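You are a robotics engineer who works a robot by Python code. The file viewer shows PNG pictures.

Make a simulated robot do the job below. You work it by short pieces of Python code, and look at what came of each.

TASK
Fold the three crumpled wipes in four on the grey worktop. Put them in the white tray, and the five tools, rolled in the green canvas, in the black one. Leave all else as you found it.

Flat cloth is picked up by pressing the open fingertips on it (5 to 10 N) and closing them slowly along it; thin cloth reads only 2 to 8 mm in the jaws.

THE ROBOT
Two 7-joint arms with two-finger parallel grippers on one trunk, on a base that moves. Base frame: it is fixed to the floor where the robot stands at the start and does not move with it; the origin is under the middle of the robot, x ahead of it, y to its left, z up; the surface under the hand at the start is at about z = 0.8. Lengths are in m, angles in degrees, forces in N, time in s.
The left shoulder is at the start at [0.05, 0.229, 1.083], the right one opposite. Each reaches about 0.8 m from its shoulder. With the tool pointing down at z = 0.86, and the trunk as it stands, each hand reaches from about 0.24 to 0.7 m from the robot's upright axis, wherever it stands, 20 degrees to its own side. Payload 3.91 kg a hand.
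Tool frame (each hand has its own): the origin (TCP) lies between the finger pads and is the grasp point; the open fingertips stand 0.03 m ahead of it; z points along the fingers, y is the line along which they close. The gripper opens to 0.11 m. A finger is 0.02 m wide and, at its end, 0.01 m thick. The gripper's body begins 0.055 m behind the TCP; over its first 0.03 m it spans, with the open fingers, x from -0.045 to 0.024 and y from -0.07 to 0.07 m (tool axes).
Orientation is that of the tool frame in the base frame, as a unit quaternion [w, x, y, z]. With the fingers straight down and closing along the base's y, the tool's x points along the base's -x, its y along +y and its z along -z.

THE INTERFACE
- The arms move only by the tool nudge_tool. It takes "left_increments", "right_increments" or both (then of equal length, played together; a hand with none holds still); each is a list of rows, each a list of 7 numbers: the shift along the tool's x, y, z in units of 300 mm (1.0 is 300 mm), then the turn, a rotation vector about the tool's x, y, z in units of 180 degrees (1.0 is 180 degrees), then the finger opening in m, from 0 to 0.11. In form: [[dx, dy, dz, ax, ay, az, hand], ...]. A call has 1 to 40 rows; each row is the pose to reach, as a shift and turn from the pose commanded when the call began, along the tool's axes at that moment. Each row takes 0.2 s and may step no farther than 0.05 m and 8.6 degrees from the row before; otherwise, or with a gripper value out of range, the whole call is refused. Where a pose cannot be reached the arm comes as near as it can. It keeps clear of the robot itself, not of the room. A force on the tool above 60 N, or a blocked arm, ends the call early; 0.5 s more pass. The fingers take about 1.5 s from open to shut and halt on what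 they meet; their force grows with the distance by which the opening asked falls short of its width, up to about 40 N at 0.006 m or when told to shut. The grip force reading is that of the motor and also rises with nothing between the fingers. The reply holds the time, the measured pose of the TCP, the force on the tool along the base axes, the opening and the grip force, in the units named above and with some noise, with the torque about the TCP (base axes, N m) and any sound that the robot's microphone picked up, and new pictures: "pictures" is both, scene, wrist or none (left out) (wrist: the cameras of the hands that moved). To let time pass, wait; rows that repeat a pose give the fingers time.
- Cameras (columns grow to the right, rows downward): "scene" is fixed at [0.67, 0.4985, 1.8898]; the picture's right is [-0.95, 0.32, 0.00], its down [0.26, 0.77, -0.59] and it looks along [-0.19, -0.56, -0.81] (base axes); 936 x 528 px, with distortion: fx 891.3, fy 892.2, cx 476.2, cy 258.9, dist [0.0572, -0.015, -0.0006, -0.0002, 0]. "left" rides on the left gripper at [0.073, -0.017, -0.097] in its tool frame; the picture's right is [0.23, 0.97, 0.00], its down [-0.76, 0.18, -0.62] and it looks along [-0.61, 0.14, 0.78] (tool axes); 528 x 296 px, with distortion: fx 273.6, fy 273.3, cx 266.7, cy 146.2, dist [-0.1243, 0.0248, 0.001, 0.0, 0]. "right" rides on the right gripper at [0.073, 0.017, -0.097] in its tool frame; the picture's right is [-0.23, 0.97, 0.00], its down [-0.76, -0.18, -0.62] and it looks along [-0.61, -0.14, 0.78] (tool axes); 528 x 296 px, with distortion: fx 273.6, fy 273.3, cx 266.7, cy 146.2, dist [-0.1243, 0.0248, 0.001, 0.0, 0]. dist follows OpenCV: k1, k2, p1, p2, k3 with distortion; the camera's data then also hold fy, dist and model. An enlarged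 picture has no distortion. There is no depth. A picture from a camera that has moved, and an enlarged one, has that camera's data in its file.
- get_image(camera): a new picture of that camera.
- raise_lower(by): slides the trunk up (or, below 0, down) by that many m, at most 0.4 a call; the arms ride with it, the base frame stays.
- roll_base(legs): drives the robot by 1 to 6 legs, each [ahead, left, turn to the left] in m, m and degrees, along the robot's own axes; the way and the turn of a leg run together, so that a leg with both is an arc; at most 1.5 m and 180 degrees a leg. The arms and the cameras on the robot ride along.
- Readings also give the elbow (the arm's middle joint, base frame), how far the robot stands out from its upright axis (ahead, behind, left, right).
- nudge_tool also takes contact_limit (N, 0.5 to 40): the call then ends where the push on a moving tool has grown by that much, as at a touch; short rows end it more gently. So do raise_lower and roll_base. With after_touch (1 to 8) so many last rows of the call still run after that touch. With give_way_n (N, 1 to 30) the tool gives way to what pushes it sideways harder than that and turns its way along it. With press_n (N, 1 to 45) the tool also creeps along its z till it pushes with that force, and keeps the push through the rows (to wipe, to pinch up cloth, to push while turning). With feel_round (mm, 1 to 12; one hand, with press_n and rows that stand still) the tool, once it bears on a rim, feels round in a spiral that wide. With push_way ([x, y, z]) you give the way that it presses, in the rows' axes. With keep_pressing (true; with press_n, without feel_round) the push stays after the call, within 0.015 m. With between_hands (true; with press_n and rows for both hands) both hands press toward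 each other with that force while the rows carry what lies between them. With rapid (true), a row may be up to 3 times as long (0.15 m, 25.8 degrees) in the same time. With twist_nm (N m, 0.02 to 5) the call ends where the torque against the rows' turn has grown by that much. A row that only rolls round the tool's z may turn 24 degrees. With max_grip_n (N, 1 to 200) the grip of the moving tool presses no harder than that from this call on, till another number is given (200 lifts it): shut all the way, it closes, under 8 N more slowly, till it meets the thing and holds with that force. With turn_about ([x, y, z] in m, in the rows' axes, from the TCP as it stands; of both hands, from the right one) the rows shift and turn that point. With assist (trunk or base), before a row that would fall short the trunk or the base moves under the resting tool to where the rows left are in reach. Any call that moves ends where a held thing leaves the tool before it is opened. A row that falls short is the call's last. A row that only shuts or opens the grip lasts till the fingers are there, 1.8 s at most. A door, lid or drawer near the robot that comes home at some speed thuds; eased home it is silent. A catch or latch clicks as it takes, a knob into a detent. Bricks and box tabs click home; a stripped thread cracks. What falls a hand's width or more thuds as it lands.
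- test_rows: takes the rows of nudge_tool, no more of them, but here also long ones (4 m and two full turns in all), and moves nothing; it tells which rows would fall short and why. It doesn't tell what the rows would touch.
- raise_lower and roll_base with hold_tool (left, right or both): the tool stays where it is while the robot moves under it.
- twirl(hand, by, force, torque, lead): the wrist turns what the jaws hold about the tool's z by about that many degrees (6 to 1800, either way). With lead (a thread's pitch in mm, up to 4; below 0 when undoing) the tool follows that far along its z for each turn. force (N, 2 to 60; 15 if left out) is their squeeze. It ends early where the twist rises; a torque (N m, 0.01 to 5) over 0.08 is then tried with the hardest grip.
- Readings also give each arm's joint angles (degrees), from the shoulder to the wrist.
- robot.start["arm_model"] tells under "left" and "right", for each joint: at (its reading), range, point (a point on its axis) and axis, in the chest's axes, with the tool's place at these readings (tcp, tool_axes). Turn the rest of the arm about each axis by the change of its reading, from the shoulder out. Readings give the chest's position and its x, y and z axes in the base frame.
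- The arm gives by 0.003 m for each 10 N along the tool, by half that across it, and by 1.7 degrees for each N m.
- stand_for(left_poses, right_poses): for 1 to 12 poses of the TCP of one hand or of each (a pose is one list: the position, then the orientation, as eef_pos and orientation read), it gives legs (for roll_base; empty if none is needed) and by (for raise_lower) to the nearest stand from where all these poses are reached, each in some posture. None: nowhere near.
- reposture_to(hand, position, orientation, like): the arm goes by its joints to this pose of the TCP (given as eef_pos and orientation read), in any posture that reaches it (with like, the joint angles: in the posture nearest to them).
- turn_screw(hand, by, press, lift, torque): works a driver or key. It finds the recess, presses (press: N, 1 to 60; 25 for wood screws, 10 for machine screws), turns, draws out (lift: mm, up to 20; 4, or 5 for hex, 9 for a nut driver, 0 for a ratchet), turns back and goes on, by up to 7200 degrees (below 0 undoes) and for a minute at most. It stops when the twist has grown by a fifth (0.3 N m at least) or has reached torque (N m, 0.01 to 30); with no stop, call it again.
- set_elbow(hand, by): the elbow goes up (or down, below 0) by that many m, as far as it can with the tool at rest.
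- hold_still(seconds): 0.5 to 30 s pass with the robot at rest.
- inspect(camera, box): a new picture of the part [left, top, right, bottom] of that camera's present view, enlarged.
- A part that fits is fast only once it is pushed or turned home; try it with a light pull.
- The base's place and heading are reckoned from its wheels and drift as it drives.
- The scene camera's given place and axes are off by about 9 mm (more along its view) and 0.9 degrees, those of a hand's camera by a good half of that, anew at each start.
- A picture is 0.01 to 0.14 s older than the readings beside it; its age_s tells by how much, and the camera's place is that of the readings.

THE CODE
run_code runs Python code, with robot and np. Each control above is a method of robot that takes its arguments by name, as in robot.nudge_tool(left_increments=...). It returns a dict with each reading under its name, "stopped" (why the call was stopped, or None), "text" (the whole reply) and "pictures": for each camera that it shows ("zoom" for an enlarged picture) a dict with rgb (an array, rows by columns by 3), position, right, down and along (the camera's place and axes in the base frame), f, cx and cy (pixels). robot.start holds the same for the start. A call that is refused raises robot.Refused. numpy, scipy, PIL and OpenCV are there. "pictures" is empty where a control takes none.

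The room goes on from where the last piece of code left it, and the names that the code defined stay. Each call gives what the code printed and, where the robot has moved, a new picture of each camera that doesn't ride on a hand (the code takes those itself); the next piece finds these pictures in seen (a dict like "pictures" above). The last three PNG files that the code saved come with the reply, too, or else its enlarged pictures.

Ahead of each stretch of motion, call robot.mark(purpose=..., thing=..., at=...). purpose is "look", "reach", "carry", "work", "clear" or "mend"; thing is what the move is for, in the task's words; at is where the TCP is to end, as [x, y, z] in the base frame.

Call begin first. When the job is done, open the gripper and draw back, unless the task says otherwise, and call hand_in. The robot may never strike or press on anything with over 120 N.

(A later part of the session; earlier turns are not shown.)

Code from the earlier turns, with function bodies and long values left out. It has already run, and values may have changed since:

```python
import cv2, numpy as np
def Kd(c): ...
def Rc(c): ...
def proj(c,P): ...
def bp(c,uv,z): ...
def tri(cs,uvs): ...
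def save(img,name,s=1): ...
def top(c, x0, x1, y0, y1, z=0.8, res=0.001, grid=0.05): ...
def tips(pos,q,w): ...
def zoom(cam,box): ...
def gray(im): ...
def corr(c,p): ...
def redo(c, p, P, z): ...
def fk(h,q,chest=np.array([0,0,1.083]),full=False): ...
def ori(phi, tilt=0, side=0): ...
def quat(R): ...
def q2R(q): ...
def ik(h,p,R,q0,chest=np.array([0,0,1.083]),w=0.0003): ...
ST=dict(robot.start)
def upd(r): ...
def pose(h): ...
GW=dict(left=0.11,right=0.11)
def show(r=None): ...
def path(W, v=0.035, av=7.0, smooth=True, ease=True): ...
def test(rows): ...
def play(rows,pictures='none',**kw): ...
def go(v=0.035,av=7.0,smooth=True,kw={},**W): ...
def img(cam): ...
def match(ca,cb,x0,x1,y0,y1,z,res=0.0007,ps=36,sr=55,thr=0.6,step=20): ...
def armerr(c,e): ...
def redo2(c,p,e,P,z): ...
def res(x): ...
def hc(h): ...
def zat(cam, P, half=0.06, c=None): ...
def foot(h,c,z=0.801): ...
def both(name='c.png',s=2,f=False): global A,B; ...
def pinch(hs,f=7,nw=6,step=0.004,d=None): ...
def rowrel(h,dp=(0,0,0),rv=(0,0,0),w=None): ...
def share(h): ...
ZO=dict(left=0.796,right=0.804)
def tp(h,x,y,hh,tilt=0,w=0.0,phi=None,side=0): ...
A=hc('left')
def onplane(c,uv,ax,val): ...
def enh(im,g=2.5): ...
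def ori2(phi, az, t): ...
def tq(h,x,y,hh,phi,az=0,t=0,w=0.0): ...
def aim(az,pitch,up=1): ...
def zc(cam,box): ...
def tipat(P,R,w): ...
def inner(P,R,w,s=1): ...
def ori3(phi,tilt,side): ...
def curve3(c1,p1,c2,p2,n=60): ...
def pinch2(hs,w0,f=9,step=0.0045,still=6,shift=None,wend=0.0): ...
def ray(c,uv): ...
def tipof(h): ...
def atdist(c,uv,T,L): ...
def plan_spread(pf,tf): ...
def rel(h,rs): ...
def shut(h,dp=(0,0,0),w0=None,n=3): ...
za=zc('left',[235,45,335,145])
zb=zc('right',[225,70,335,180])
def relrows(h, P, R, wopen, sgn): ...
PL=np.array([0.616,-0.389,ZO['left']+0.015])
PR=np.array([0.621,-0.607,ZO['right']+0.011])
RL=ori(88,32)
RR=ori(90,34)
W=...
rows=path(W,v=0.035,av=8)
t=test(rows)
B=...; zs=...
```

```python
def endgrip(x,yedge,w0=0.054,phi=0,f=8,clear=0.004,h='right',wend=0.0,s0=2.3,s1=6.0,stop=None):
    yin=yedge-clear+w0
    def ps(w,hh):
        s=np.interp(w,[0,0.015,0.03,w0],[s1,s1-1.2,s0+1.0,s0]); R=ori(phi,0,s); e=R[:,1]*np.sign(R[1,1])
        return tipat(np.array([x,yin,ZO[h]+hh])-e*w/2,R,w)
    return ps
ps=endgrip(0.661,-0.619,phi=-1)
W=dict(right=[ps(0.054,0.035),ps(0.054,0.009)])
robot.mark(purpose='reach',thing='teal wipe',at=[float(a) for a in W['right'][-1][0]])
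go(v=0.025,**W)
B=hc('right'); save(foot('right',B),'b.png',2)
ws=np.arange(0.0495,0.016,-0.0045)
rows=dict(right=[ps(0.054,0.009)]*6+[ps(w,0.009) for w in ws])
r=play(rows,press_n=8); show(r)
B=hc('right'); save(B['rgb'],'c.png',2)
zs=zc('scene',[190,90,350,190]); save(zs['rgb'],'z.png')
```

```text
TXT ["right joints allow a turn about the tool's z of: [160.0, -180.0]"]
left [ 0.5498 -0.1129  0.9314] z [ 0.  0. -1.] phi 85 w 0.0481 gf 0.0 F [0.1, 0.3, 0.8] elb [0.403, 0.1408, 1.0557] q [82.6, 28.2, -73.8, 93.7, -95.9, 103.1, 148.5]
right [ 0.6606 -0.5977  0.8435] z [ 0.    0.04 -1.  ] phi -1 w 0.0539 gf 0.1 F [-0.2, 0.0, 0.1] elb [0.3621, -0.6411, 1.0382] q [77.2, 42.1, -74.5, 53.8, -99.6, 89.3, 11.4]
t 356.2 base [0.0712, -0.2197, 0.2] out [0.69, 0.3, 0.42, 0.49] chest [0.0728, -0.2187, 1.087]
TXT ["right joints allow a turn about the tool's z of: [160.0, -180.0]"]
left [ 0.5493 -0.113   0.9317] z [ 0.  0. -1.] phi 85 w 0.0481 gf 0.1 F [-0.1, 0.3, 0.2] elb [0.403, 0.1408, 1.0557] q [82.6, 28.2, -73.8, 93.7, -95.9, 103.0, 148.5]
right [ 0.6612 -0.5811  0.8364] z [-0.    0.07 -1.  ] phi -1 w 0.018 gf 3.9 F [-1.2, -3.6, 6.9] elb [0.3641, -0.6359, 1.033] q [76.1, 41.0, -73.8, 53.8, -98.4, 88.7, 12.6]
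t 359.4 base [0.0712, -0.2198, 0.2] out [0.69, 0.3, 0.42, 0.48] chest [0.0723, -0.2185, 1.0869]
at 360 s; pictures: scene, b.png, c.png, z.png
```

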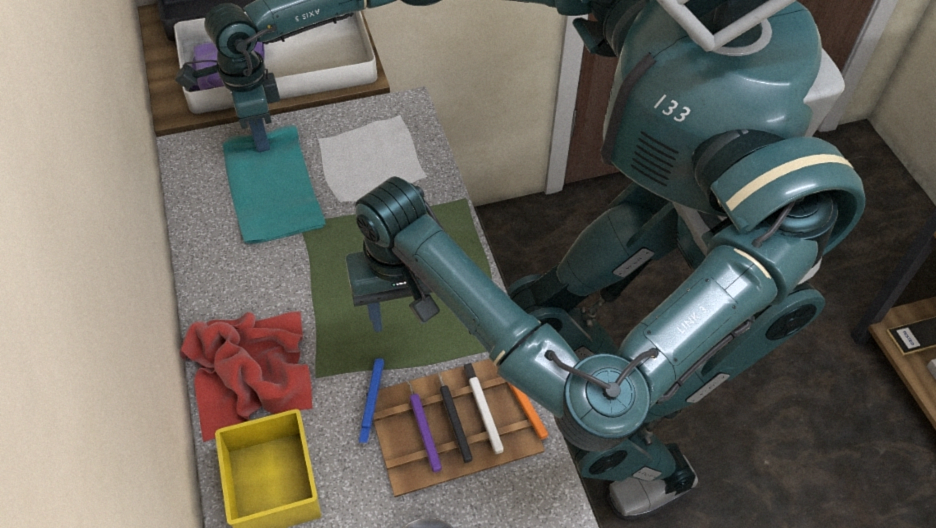

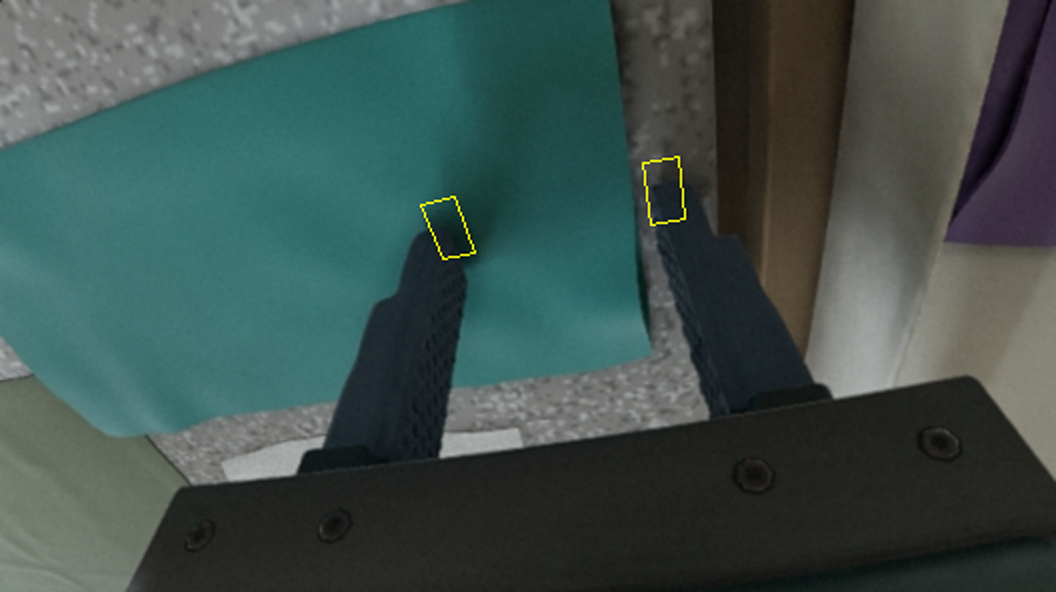

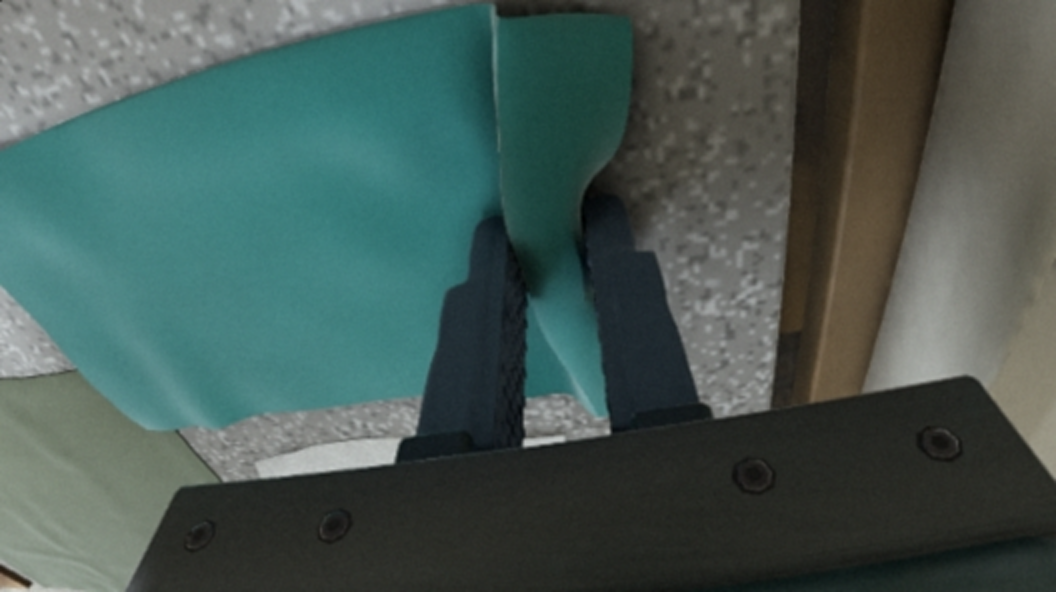

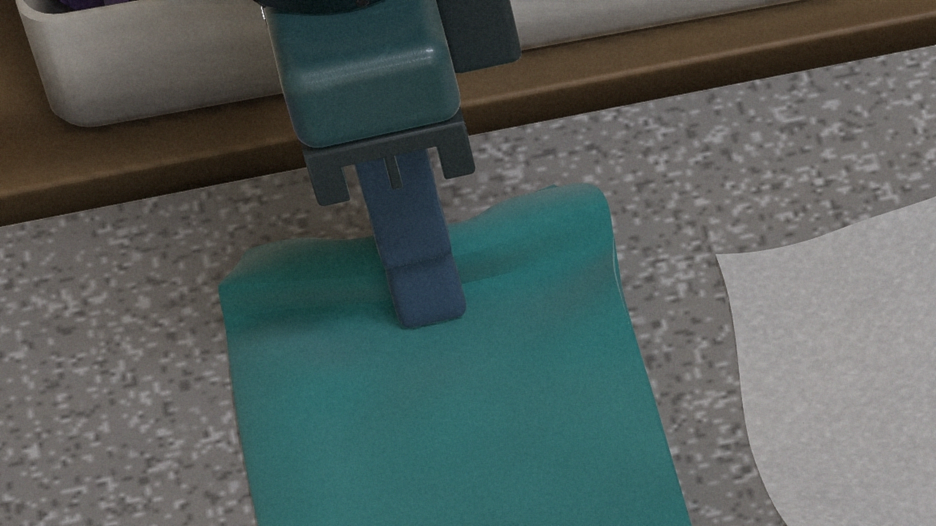

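```python
p,R=pose('right'); e=R[:,1]*np.sign(R[1,1])
rows=[rowrel('right',dp=e*(0.018-w)/2 if w>0 else e*0.007,w=w) for w in (0.0135,0.009,0.0,0.0)]
r=upd(robot.nudge_tool(right_increments=rows,pictures='none',press_n=6)); GW['right']=0; show(r)
print(tipof('right'))
pts=[(-0.562,0.035,0),(-0.53,0.06,-14),(-0.49,0.064,-30),(-0.452,0.046,-45),(-0.428,0.026,-52)]
W=dict(right=[tp('right',0.661,y,h,phi=-1,side=s) for y,h,s in pts])
rows=path(W,v=0.02,av=6); t=test(rows); print(t)
if 'every' in t and ST['right_grip_width']>0.003:
    robot.mark(purpose='work',thing='teal wipe',at=[float(a) for a in W['right'][-1][0]])
    r=play(rows); show(r)
B=hc('right'); save(B['rgb'],'c.png',2)
zs=zc('scene',[190,130,370,270]); save(zs['rgb'],'z.png')
```

```text
TXT ["right joints allow a turn about the tool's z of: [160.0, -180.0]"]
left [ 0.5495 -0.1128  0.9316] z [ 0.  0. -1.] phi 85 w 0.0481 gf 0.1 F [0.1, 0.2, 0.6] elb [0.403, 0.1408, 1.0557] q [82.6, 28.2, -73.8, 93.7, -95.9, 103.1, 148.5]
right [ 0.6615 -0.5734  0.8368] z [-0.    0.08 -1.  ] phi -1 w 0.0078 gf 34.3 F [-0.3, -1.1, 4.9] elb [0.3651, -0.6349, 1.0319] q [75.9, 40.7, -73.6, 54.5, -98.1, 88.7, 13.7]
t 360.5 base [0.0712, -0.2197, 0.2] out [0.69, 0.3, 0.42, 0.48] chest [0.0725, -0.2185, 1.087]
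[ 0.6615 -0.5709  0.8069]
every row is in reach
TXT ["right joints allow a turn about the tool's z of: [130.0, -210.0]"]
left [ 0.5499 -0.113   0.9315] z [ 0.  0. -1.] phi 85 w 0.0481 gf 0.1 F [0.0, 0.8, 0.3] elb [0.403, 0.1401, 1.055] q [82.8, 28.2, -73.8, 93.6, -95.7, 103.2, 148.6]
right [ 0.659  -0.403   0.8461] z [ 0.01 -0.79 -0.61] phi 0 w 0.0061 gf 28.7 F [0.0, 0.0, -0.1] elb [0.4298, -0.4348, 1.0401] q [82.5, 1.3, -104.0, 43.6, -123.7, 110.3, 41.2]
t 363.5 base [0.0712, -0.2197, 0.2] out [0.68, 0.3, 0.42, 0.3] chest [0.0729, -0.2185, 1.0853]
at 364 s; pictures: scene, c.png, z.png
```

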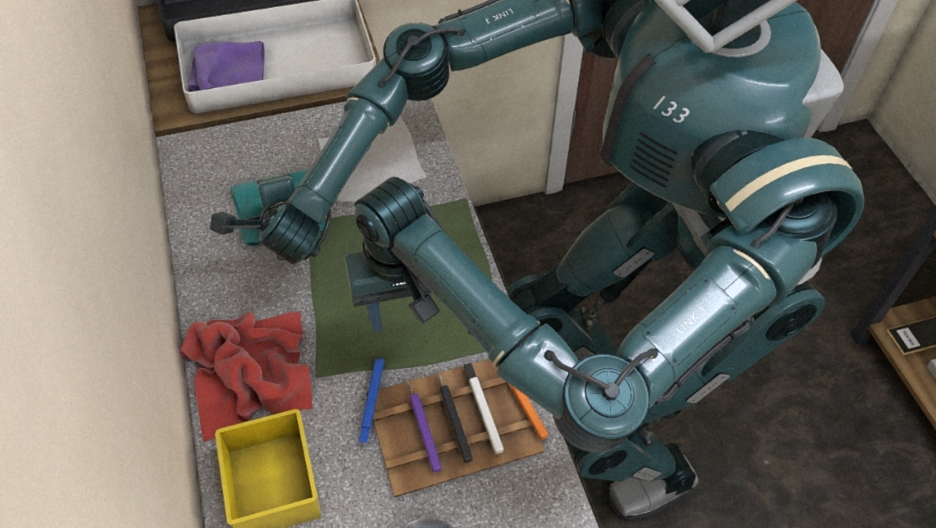

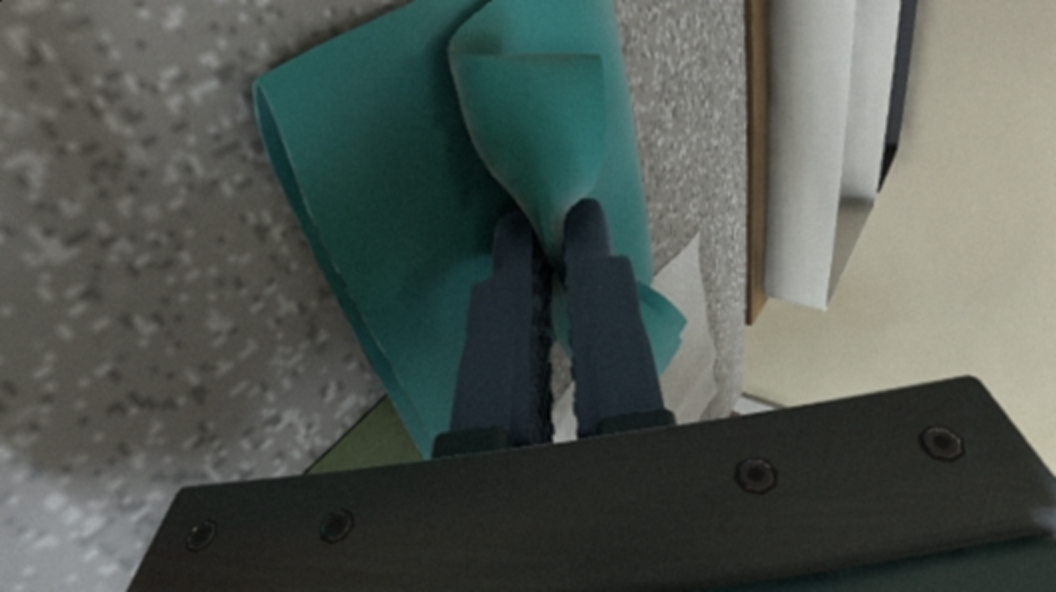

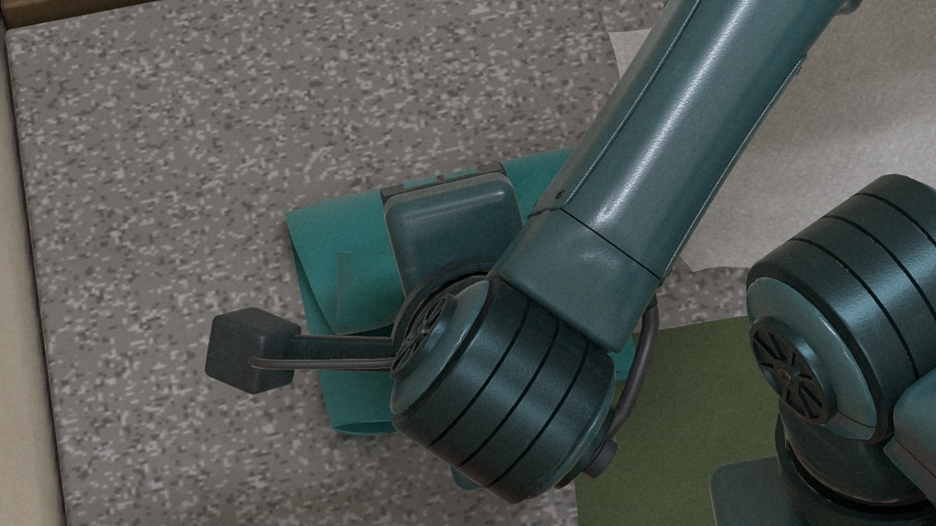

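```python
print('crease',bp(zs,[(287,215),(570,150)],0.808),'left end',bp(zs,[(332,432)],0.803),bp(B,(257/2,80/2),0.805))
print('hem apex',tri([zs,B],[(335,333),(450/2,48/2)]),'hem corner',tri([zs,B],[(338,252),(600/2,55/2)]))
print(tipof('right'))
```

```text
crease [[ 0.719  -0.4916  0.808 ]
 [ 0.5998 -0.4911  0.808 ]] left end [[ 0.7217 -0.3773  0.803 ]] [[ 0.7209 -0.3828  0.805 ]]
hem apex (array([ 0.7113, -0.4233,  0.8118]), [array([-1.6, -6.7]), array([-5.7,  1.6])]) hem corner (array([ 0.7033, -0.4327,  0.8472]), [array([-5.8, -4.4]), array([-4.3,  5.4])])
[ 0.6593 -0.4267  0.8277]
at 364 s; pictures: none, as the robot has not moved
```

```python
def lowq(x,y,hh,side,w,phi=-1,h='right'):
    # pose from the +y finger's pad tip
    R=ori(phi,0,side); e=R[:,1]*np.sign(R[1,1]); return tipat(np.array([x,y,ZO[h]+hh])-e*w/2,R,w)
def outq(x,y,hh,side,w,phi=-1,h='right'):
    R=ori(phi,0,side); e=R[:,1]*np.sign(R[1,1]); return tipat(np.array([x,y,ZO[h]+hh])+e*w/2,R,w)
rows=dict(right=[lowq(0.66,*a) for a in [(-0.424,0.020,-52,0.0),(-0.423,0.019,-51,0.014),(-0.422,0.018,-50,0.026),(-0.417,0.017,-46,0.036),(-0.408,0.016,-40,0.045),(-0.397,0.016,-33,0.052),(-0.387,0.017,-26,0.058),(-0.379,0.018,-20,0.062),(-0.376,0.019,-17,0.062)]])
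t=test(rows); print(t)
if 'every' in t:
    robot.mark(purpose='work',thing='teal wipe',at=[float(a) for a in rows['right'][-1][0]])
    r=play(rows); show(r)
B=hc('right'); save(foot('right',B,0.806),'c.png',2)
zs=zc('scene',[190,130,370,270]); save(zs['rgb'],'z.png')
```

```text
every row is in reach
TXT ["right joints allow a turn about the tool's z of: [130.0, -210.0]"]
left [ 0.5498 -0.113   0.9314] z [ 0.  0. -1.] phi 85 w 0.0481 gf 0.0 F [-0.3, 0.9, 0.1] elb [0.403, 0.1401, 1.055] q [82.8, 28.2, -73.8, 93.6, -95.7, 103.2, 148.6]
right [ 0.6594 -0.3973  0.8606] z [-0.01 -0.29 -0.96] phi -1 w 0.0618 gf 0.0 F [-0.2, 0.1, 0.3] elb [0.4219, -0.5251, 1.053] q [83.5, 18.2, -86.2, 59.5, -108.9, 99.9, 41.6]
t 366.5 base [0.0712, -0.2197, 0.2] out [0.69, 0.3, 0.42, 0.37] chest [0.0729, -0.2186, 1.0853]
at 367 s; pictures: scene, c.png, z.png
```

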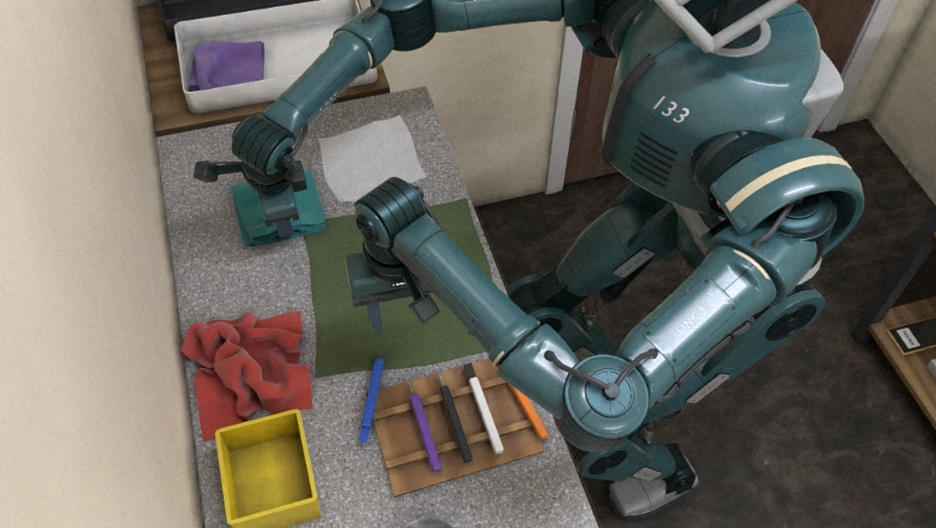

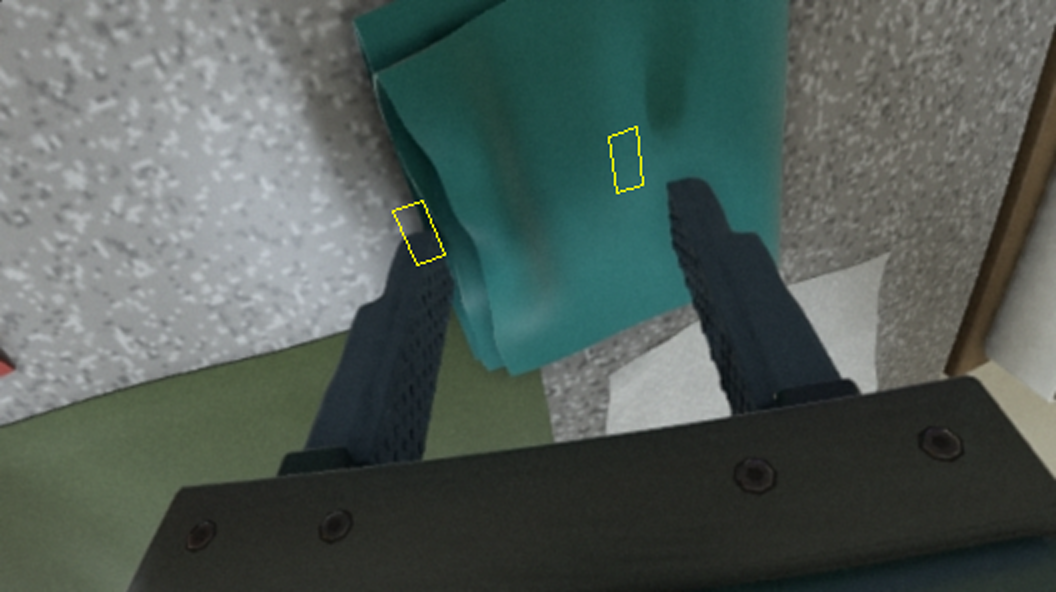

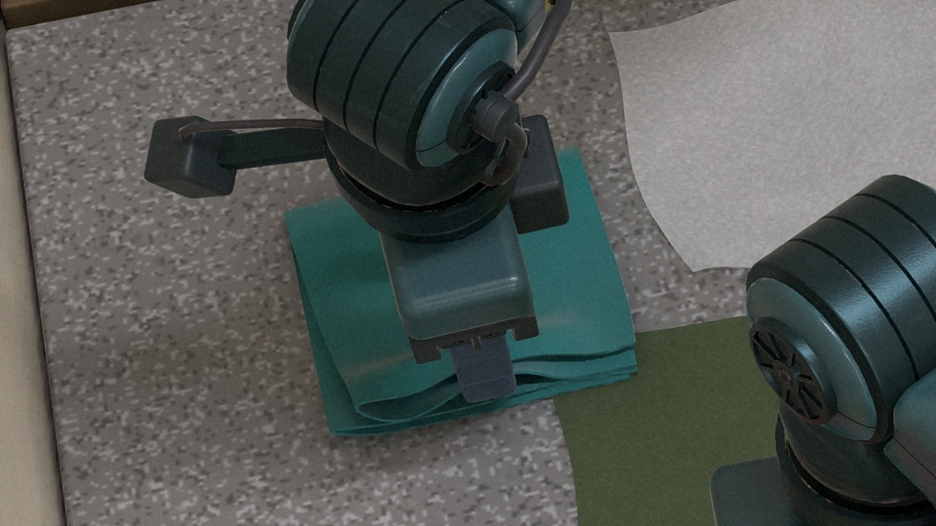

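```python
W=dict(right=[lowq(0.66,-0.39,0.04,-10,0.055),lowq(0.66,-0.445,0.04,2,0.044),lowq(0.66,-0.455,0.022,5,0.042)])
robot.mark(purpose='reach',thing='teal wipe',at=[float(a) for a in W['right'][-1][0]])
go(v=0.028,av=6,**W)
B=hc('right'); save(foot('right',B,0.803),'c.png',2)
zs=zc('scene',[190,130,370,270]); save(zs['rgb'],'z.png')
zt=zc('scene',[150,0,400,150]); save(top(zt,0.40,0.80,-0.90,-0.62,0.805,0.0005,0.02),'t.png')
```

```text
TXT ["right joints allow a turn about the tool's z of: [140.0, -200.0]"]
left [ 0.5498 -0.1129  0.9314] z [ 0.  0. -1.] phi 85 w 0.0481 gf 0.0 F [-0.2, 0.7, 0.6] elb [0.4029, 0.1411, 1.055] q [82.7, 28.2, -73.8, 93.6, -95.7, 103.2, 148.6]
right [ 0.6603 -0.4794  0.8548] z [ 0.    0.09 -1.  ] phi -1 w 0.0423 gf 0.0 F [-0.4, 0.2, 0.4] elb [0.3818, -0.612, 1.036] q [78.2, 35.6, -75.6, 63.2, -97.2, 89.8, 27.5]
t 368.2 base [0.0712, -0.2197, 0.2] out [0.69, 0.3, 0.42, 0.46] chest [0.0729, -0.2186, 1.0854]
at 368 s; pictures: scene, c.png, z.png, t.png
```

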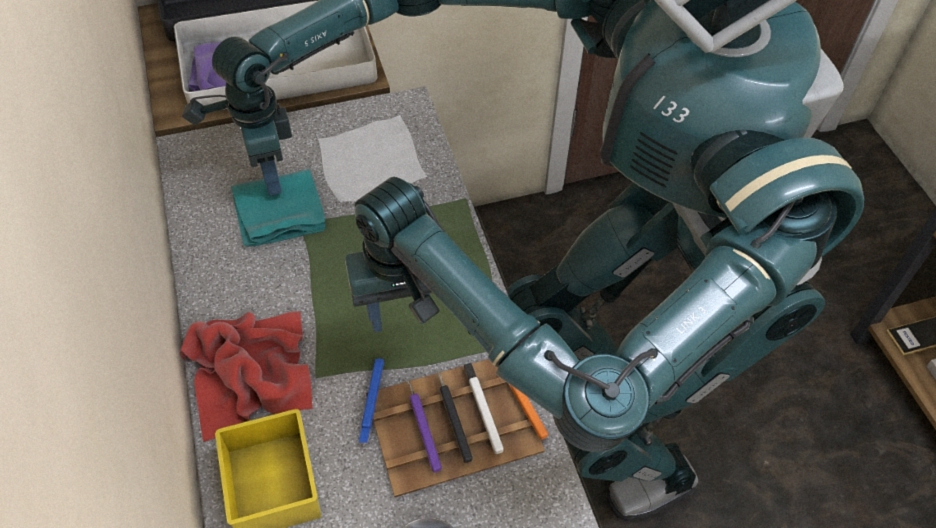

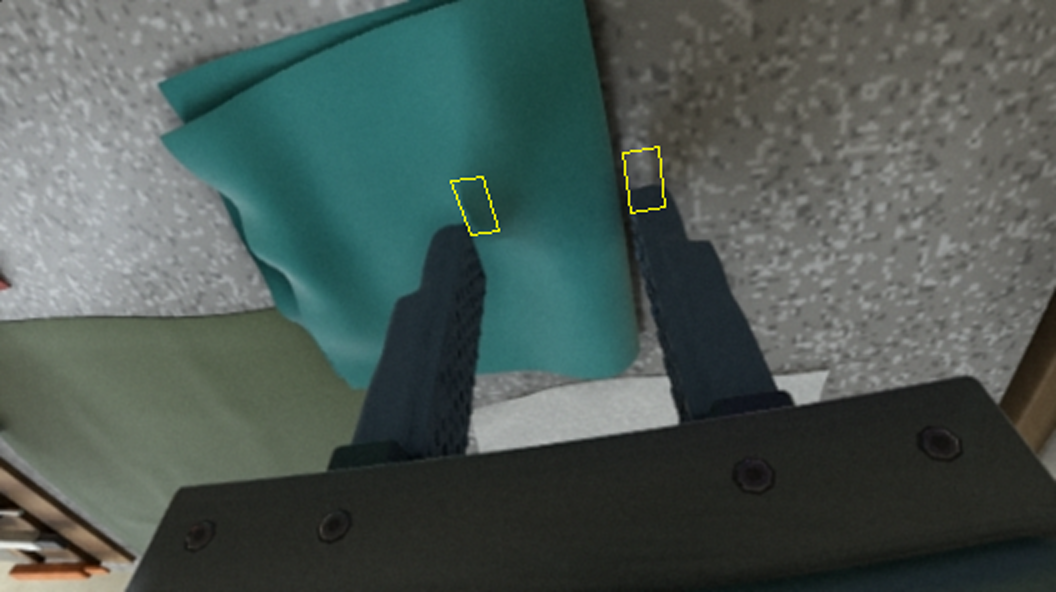

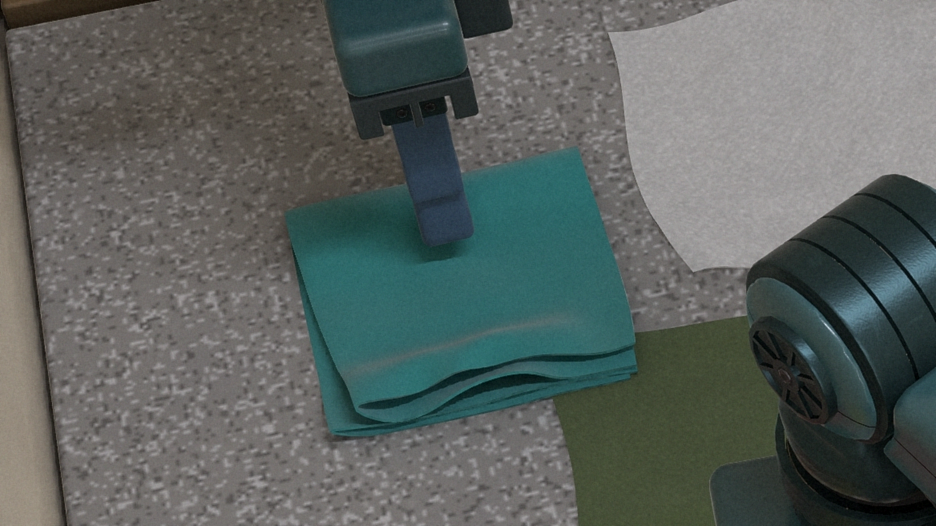

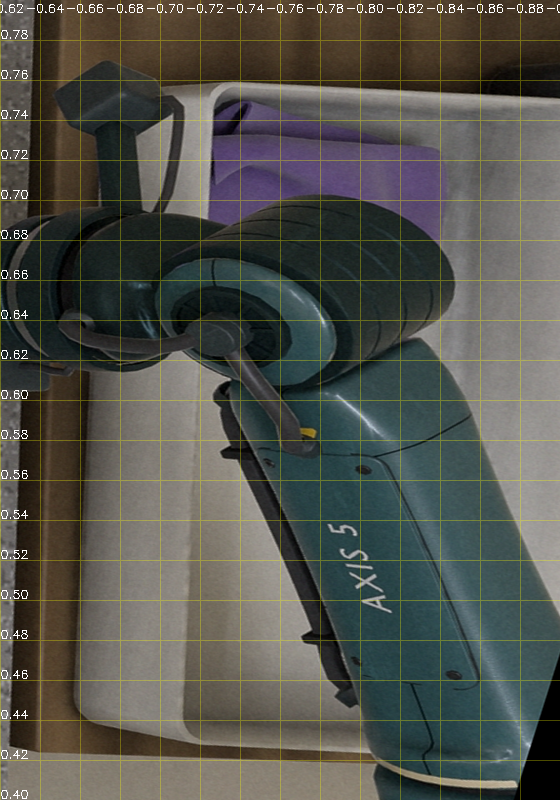

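```python
def ps2(w,hh=0.013): return lowq(0.66,-0.4545,hh,np.interp(w,[0,0.02,0.042],[9,7.5,5.5]),w)
rows=dict(right=[ps2(0.042,0.016)]+[ps2(0.042)]*5+[ps2(w) for w in (0.037,0.032,0.027,0.022,0.017,0.012)])
last=ps2(0.007); rows['right']+=[(last[0],last[1],0.0)]*2
robot.mark(purpose='reach',thing='teal wipe',at=[float(a) for a in last[0]])
r=play(rows,press_n=6); show(r)
B=hc('right'); save(B['rgb'],'c.png',2)
zs=zc('scene',[190,130,370,270]); save(zs['rgb'],'z.png'); print(tipof('right'))
```

```text
TXT ["right joints allow a turn about the tool's z of: [140.0, -200.0]"]
left [ 0.5496 -0.1128  0.9315] z [ 0.  0. -1.] phi 85 w 0.0481 gf 0.1 F [-0.2, 0.5, 0.5] elb [0.4029, 0.1411, 1.055] q [82.7, 28.2, -73.8, 93.6, -95.7, 103.2, 148.6]
right [ 0.6592 -0.4611  0.8375] z [ 0.01  0.14 -0.99] phi -1 w 0.0104 gf 38.5 F [0.1, -0.5, 4.2] elb [0.3819, -0.6081, 1.025] q [75.7, 34.9, -74.8, 63.5, -96.3, 86.8, 27.8]
t 371.5 base [0.0712, -0.2197, 0.2] out [0.69, 0.3, 0.42, 0.46] chest [0.0726, -0.2185, 1.0853]
[ 0.6594 -0.4568  0.8078]
at 372 s; pictures: scene, c.png, z.png
```

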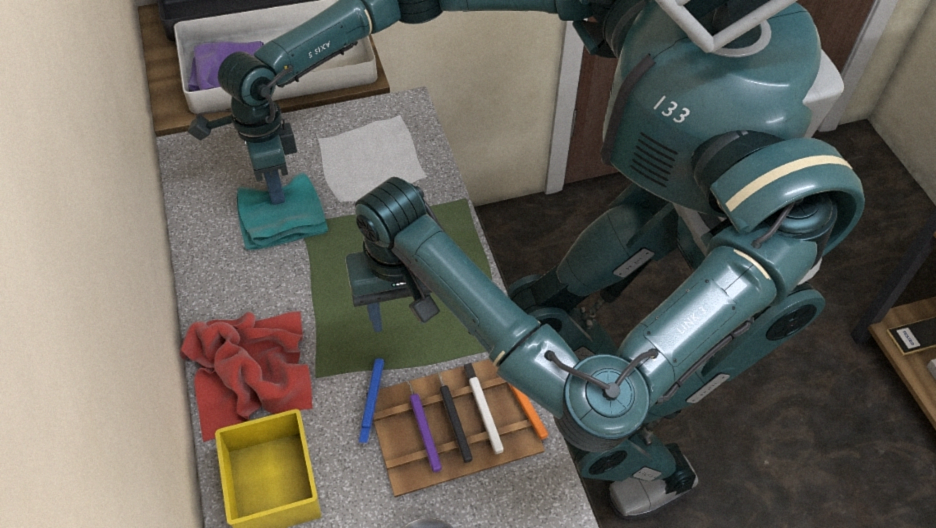

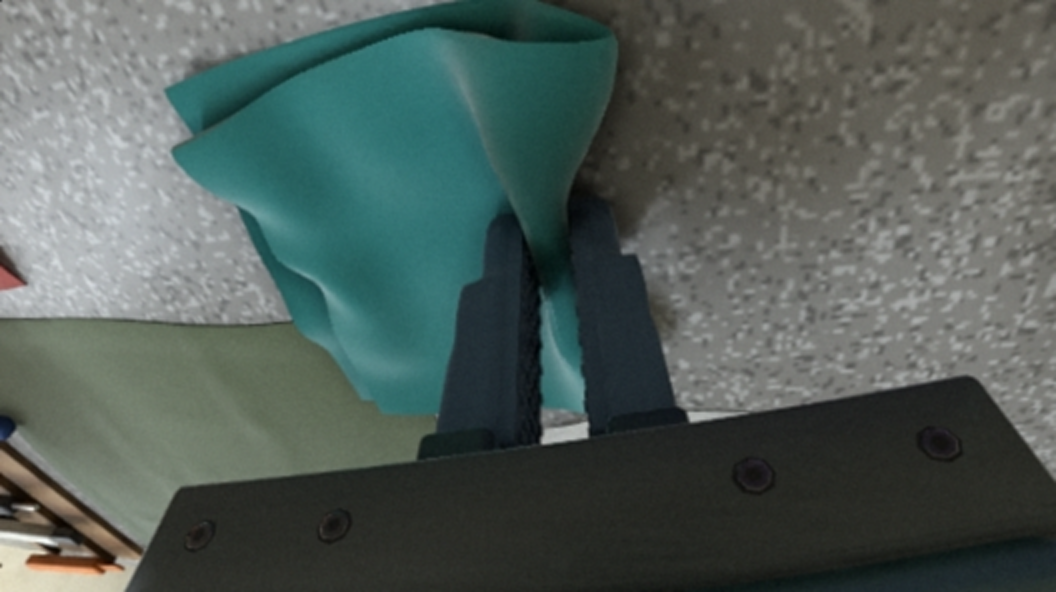

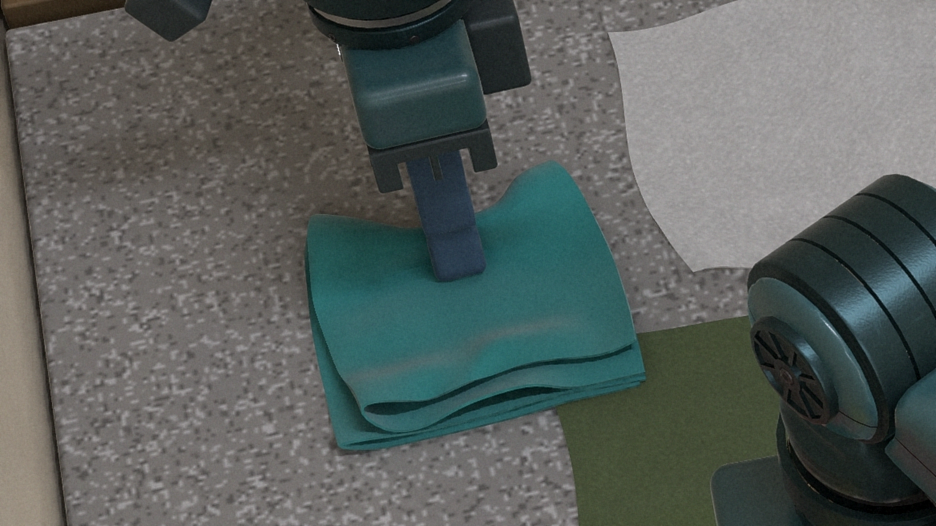

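```python
pts=[(0.66,-0.485,0.035,14,-1),(0.652,-0.535,0.085,18,-1),(0.615,-0.595,0.118,18,-2),(0.548,-0.65,0.12,20,-2.5),(0.523,-0.70,0.10,24,-2.5),(0.52,-0.745,0.073,24,-2.5),(0.519,-0.773,0.04,16,-2.5),(0.518,-0.783,0.015,7,-2.5)]
W=dict(right=[tp('right',x,y,h,phi=f,side=s) for x,y,h,s,f in pts])
rows=path(W,v=0.028,av=6); t=test(rows); print(t,len(rows['right']))
if 'every' in t:
    robot.mark(purpose='carry',thing='teal wipe',at=[float(a) for a in W['right'][-1][0]])
    r=play(rows); show(r)
B=hc('right'); save(B['rgb'],'c.png',2)
zs=zc('scene',[170,0,400,140]); save(zs['rgb'],'z.png')
```

```text
every row is in reach 19
TXT ["right joints allow a turn about the tool's z of: [180.0, -160.0]"]
left [ 0.5498 -0.1129  0.9314] z [ 0.  0. -1.] phi 85 w 0.0481 gf 0.0 F [-0.2, 0.9, 1.0] elb [0.4029, 0.14, 1.0548] q [82.8, 28.2, -73.8, 93.6, -95.7, 103.2, 148.6]
right [ 0.518  -0.7859  0.8481] z [-0.    0.12 -0.99] phi -3 w 0.0104 gf 38.4 F [-0.4, 0.1, 0.1] elb [0.2262, -0.739, 1.0508] q [67.4, 73.1, -67.8, 64.5, -89.2, 89.0, -7.4]
t 375.8 base [0.0712, -0.2197, 0.2] out [0.54, 0.3, 0.42, 0.64] chest [0.0729, -0.2186, 1.0853]
at 376 s; pictures: scene, c.png, z.png
```

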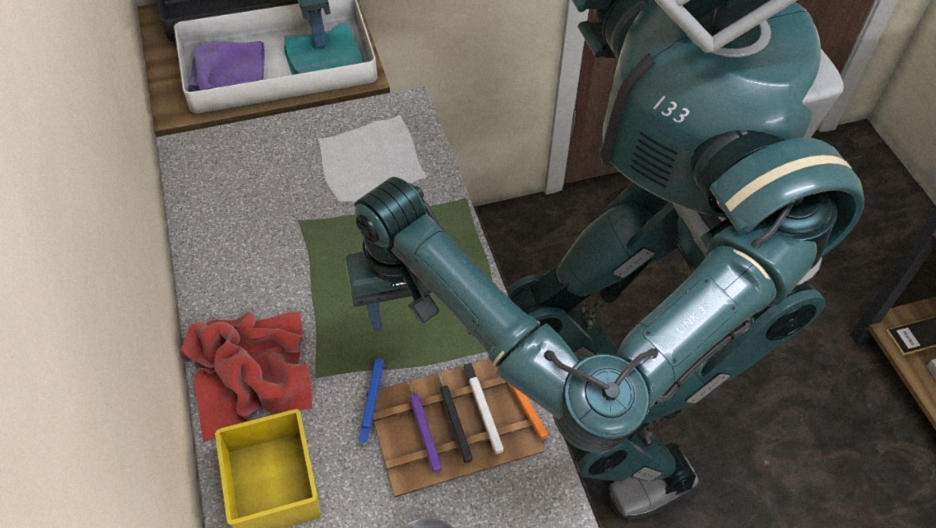

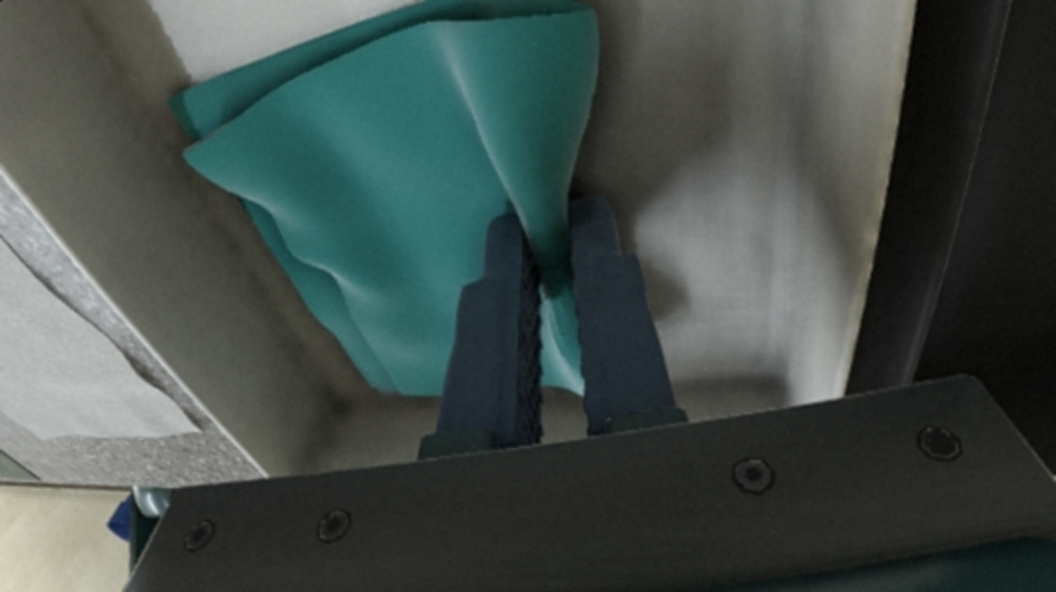

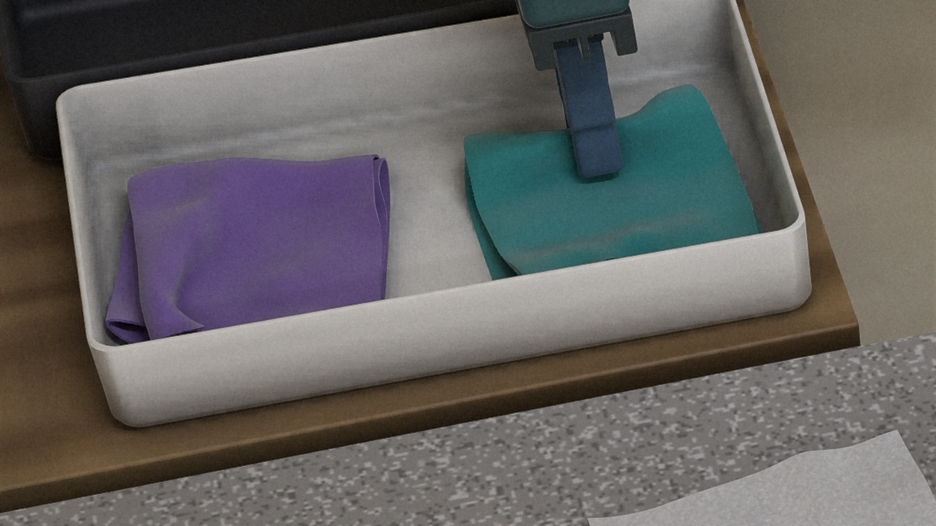

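```python
rows=dict(right=[lowq(0.518,*a,phi=-2.5) for a in [(-0.778,0.014,6,0.018),(-0.778,0.014,5,0.027),(-0.778,0.017,4,0.032),(-0.778,0.03,3,0.032),(-0.777,0.055,2,0.032),(-0.774,0.085,0,0.034),(-0.768,0.113,0,0.038),(-0.76,0.13,0,0.042),(-0.755,0.135,0,0.046)]])
robot.mark(purpose='clear',thing='teal wipe',at=[float(a) for a in rows['right'][-1][0]])
r=play(rows); show(r)
B=hc('right'); BT=B; save(B['rgb'],'c.png',2)
zs=zc('scene',[170,0,400,140]); save(zs['rgb'],'z.png')
zr=zc('scene',[160,290,340,460]); save(top(zr,0.62,0.85,-0.29,-0.03,0.803,0.0003,0.02),'t.png')
```

```text
TXT ["right joints allow a turn about the tool's z of: [170.0, -170.0]"]
left [ 0.5498 -0.113   0.9313] z [-0.  0. -1.] phi 85 w 0.0481 gf 0.1 F [-0.1, 0.8, 0.6] elb [0.4029, 0.1411, 1.056] q [82.6, 28.2, -73.8, 93.7, -95.8, 103.1, 148.5]
right [ 0.5163 -0.7782  0.9702] z [ 0.  0. -1.] phi -3 w 0.0464 gf 0.1 F [-0.1, 0.3, 0.4] elb [0.228, -0.74, 1.0819] q [83.1, 73.7, -66.2, 71.3, -97.4, 105.6, -1.2]
t 378.0 base [0.0712, -0.2197, 0.2] out [0.54, 0.3, 0.42, 0.62] chest [0.0729, -0.2186, 1.0867]
at 378 s; pictures: scene, c.png, z.png, t.png
```

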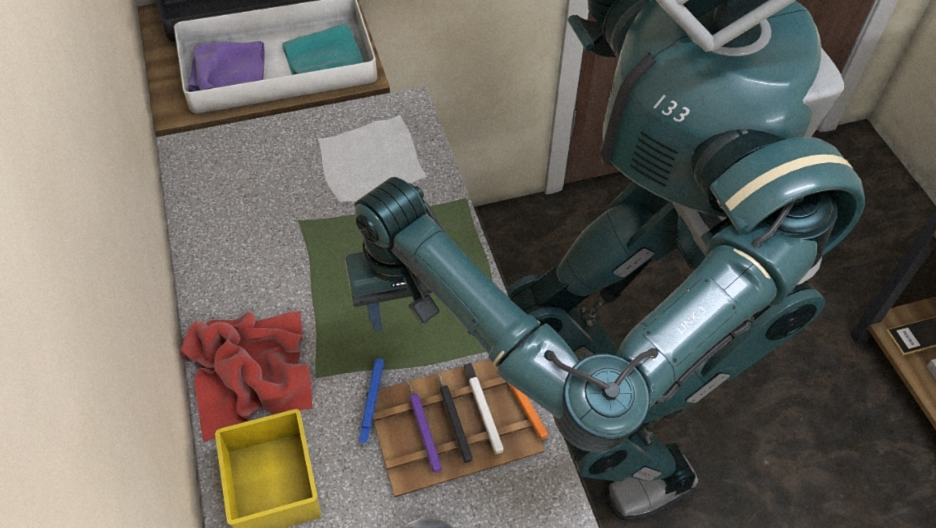

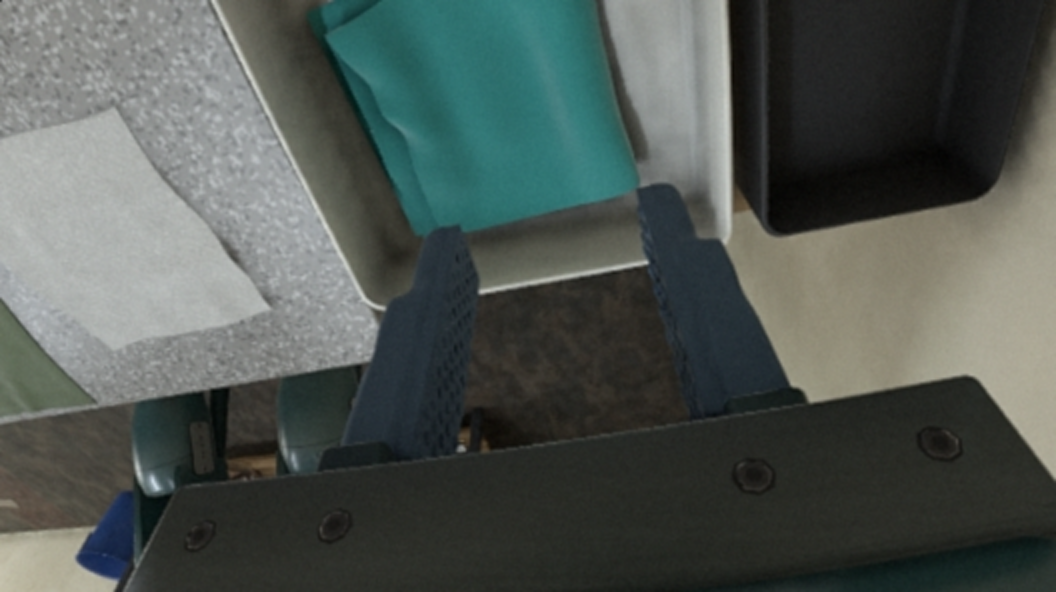

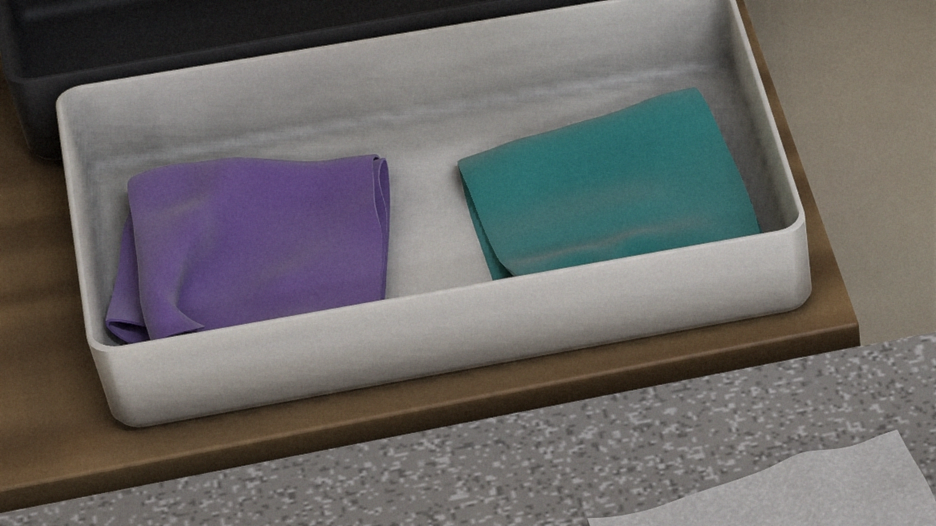

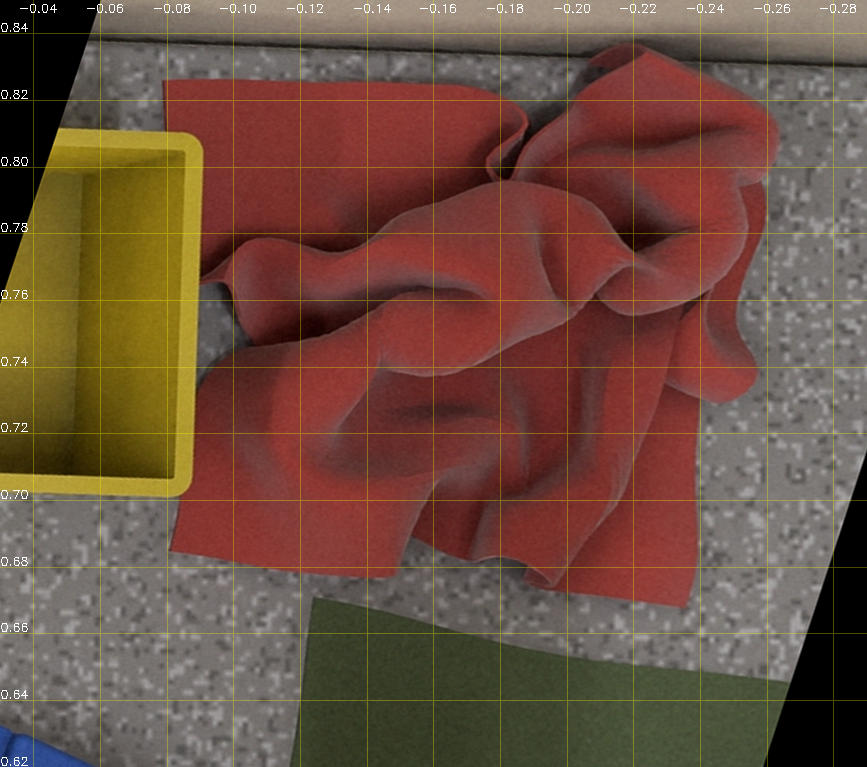

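```python
print('black tray near corners',bp(BT,[(768/2,236/2),(998/2,195/2)],0.85),'far',bp(BT,[(757/2,0),(1040/2,0)],0.85))
Lp=tp('left',0.714,-0.0925,0.0,phi=85); Rp=tp('right',0.698,-0.229,0.0,phi=-94)
r=robot.stand_for(left_poses=[[float(a) for a in np.r_[Lp[0],quat(Lp[1])]]],right_poses=[[float(a) for a in np.r_[Rp[0],quat(Rp[1])]]]); print(r['text'][:400])
W=dict(left=[tp('left',0.70,-0.09,0.07,phi=85,w=0.048),Lp],right=[tp('right',0.68,-0.26,0.08,phi=-90,w=0.048),Rp])
print(test(path(W,v=0.045,av=8)))
A=hc('left'); save(A['rgb'],'c.png',2)
```

```text
black tray near corners [[ 0.4335 -0.8645  0.85  ]
 [ 0.4289 -0.9776  0.85  ]] far [[ 0.5404 -0.8643  0.85  ]
 [ 0.5177 -0.9763  0.85  ]]
legs: None
by: None
right hand would fall short: row 16 (row 16: the arm is stretched; short by 0.02 m and 1.0 degrees; no clear posture reaches the last pose from here; it does with the base 0.1 m ahead and 0.0 to the left; it does with the tool turned by [-2.0, -30.0, 0.0] degrees about the base axes; with assist the robot looks for a place from which the rows are in reach)
at 378 s; pictures: scene, c.png
```

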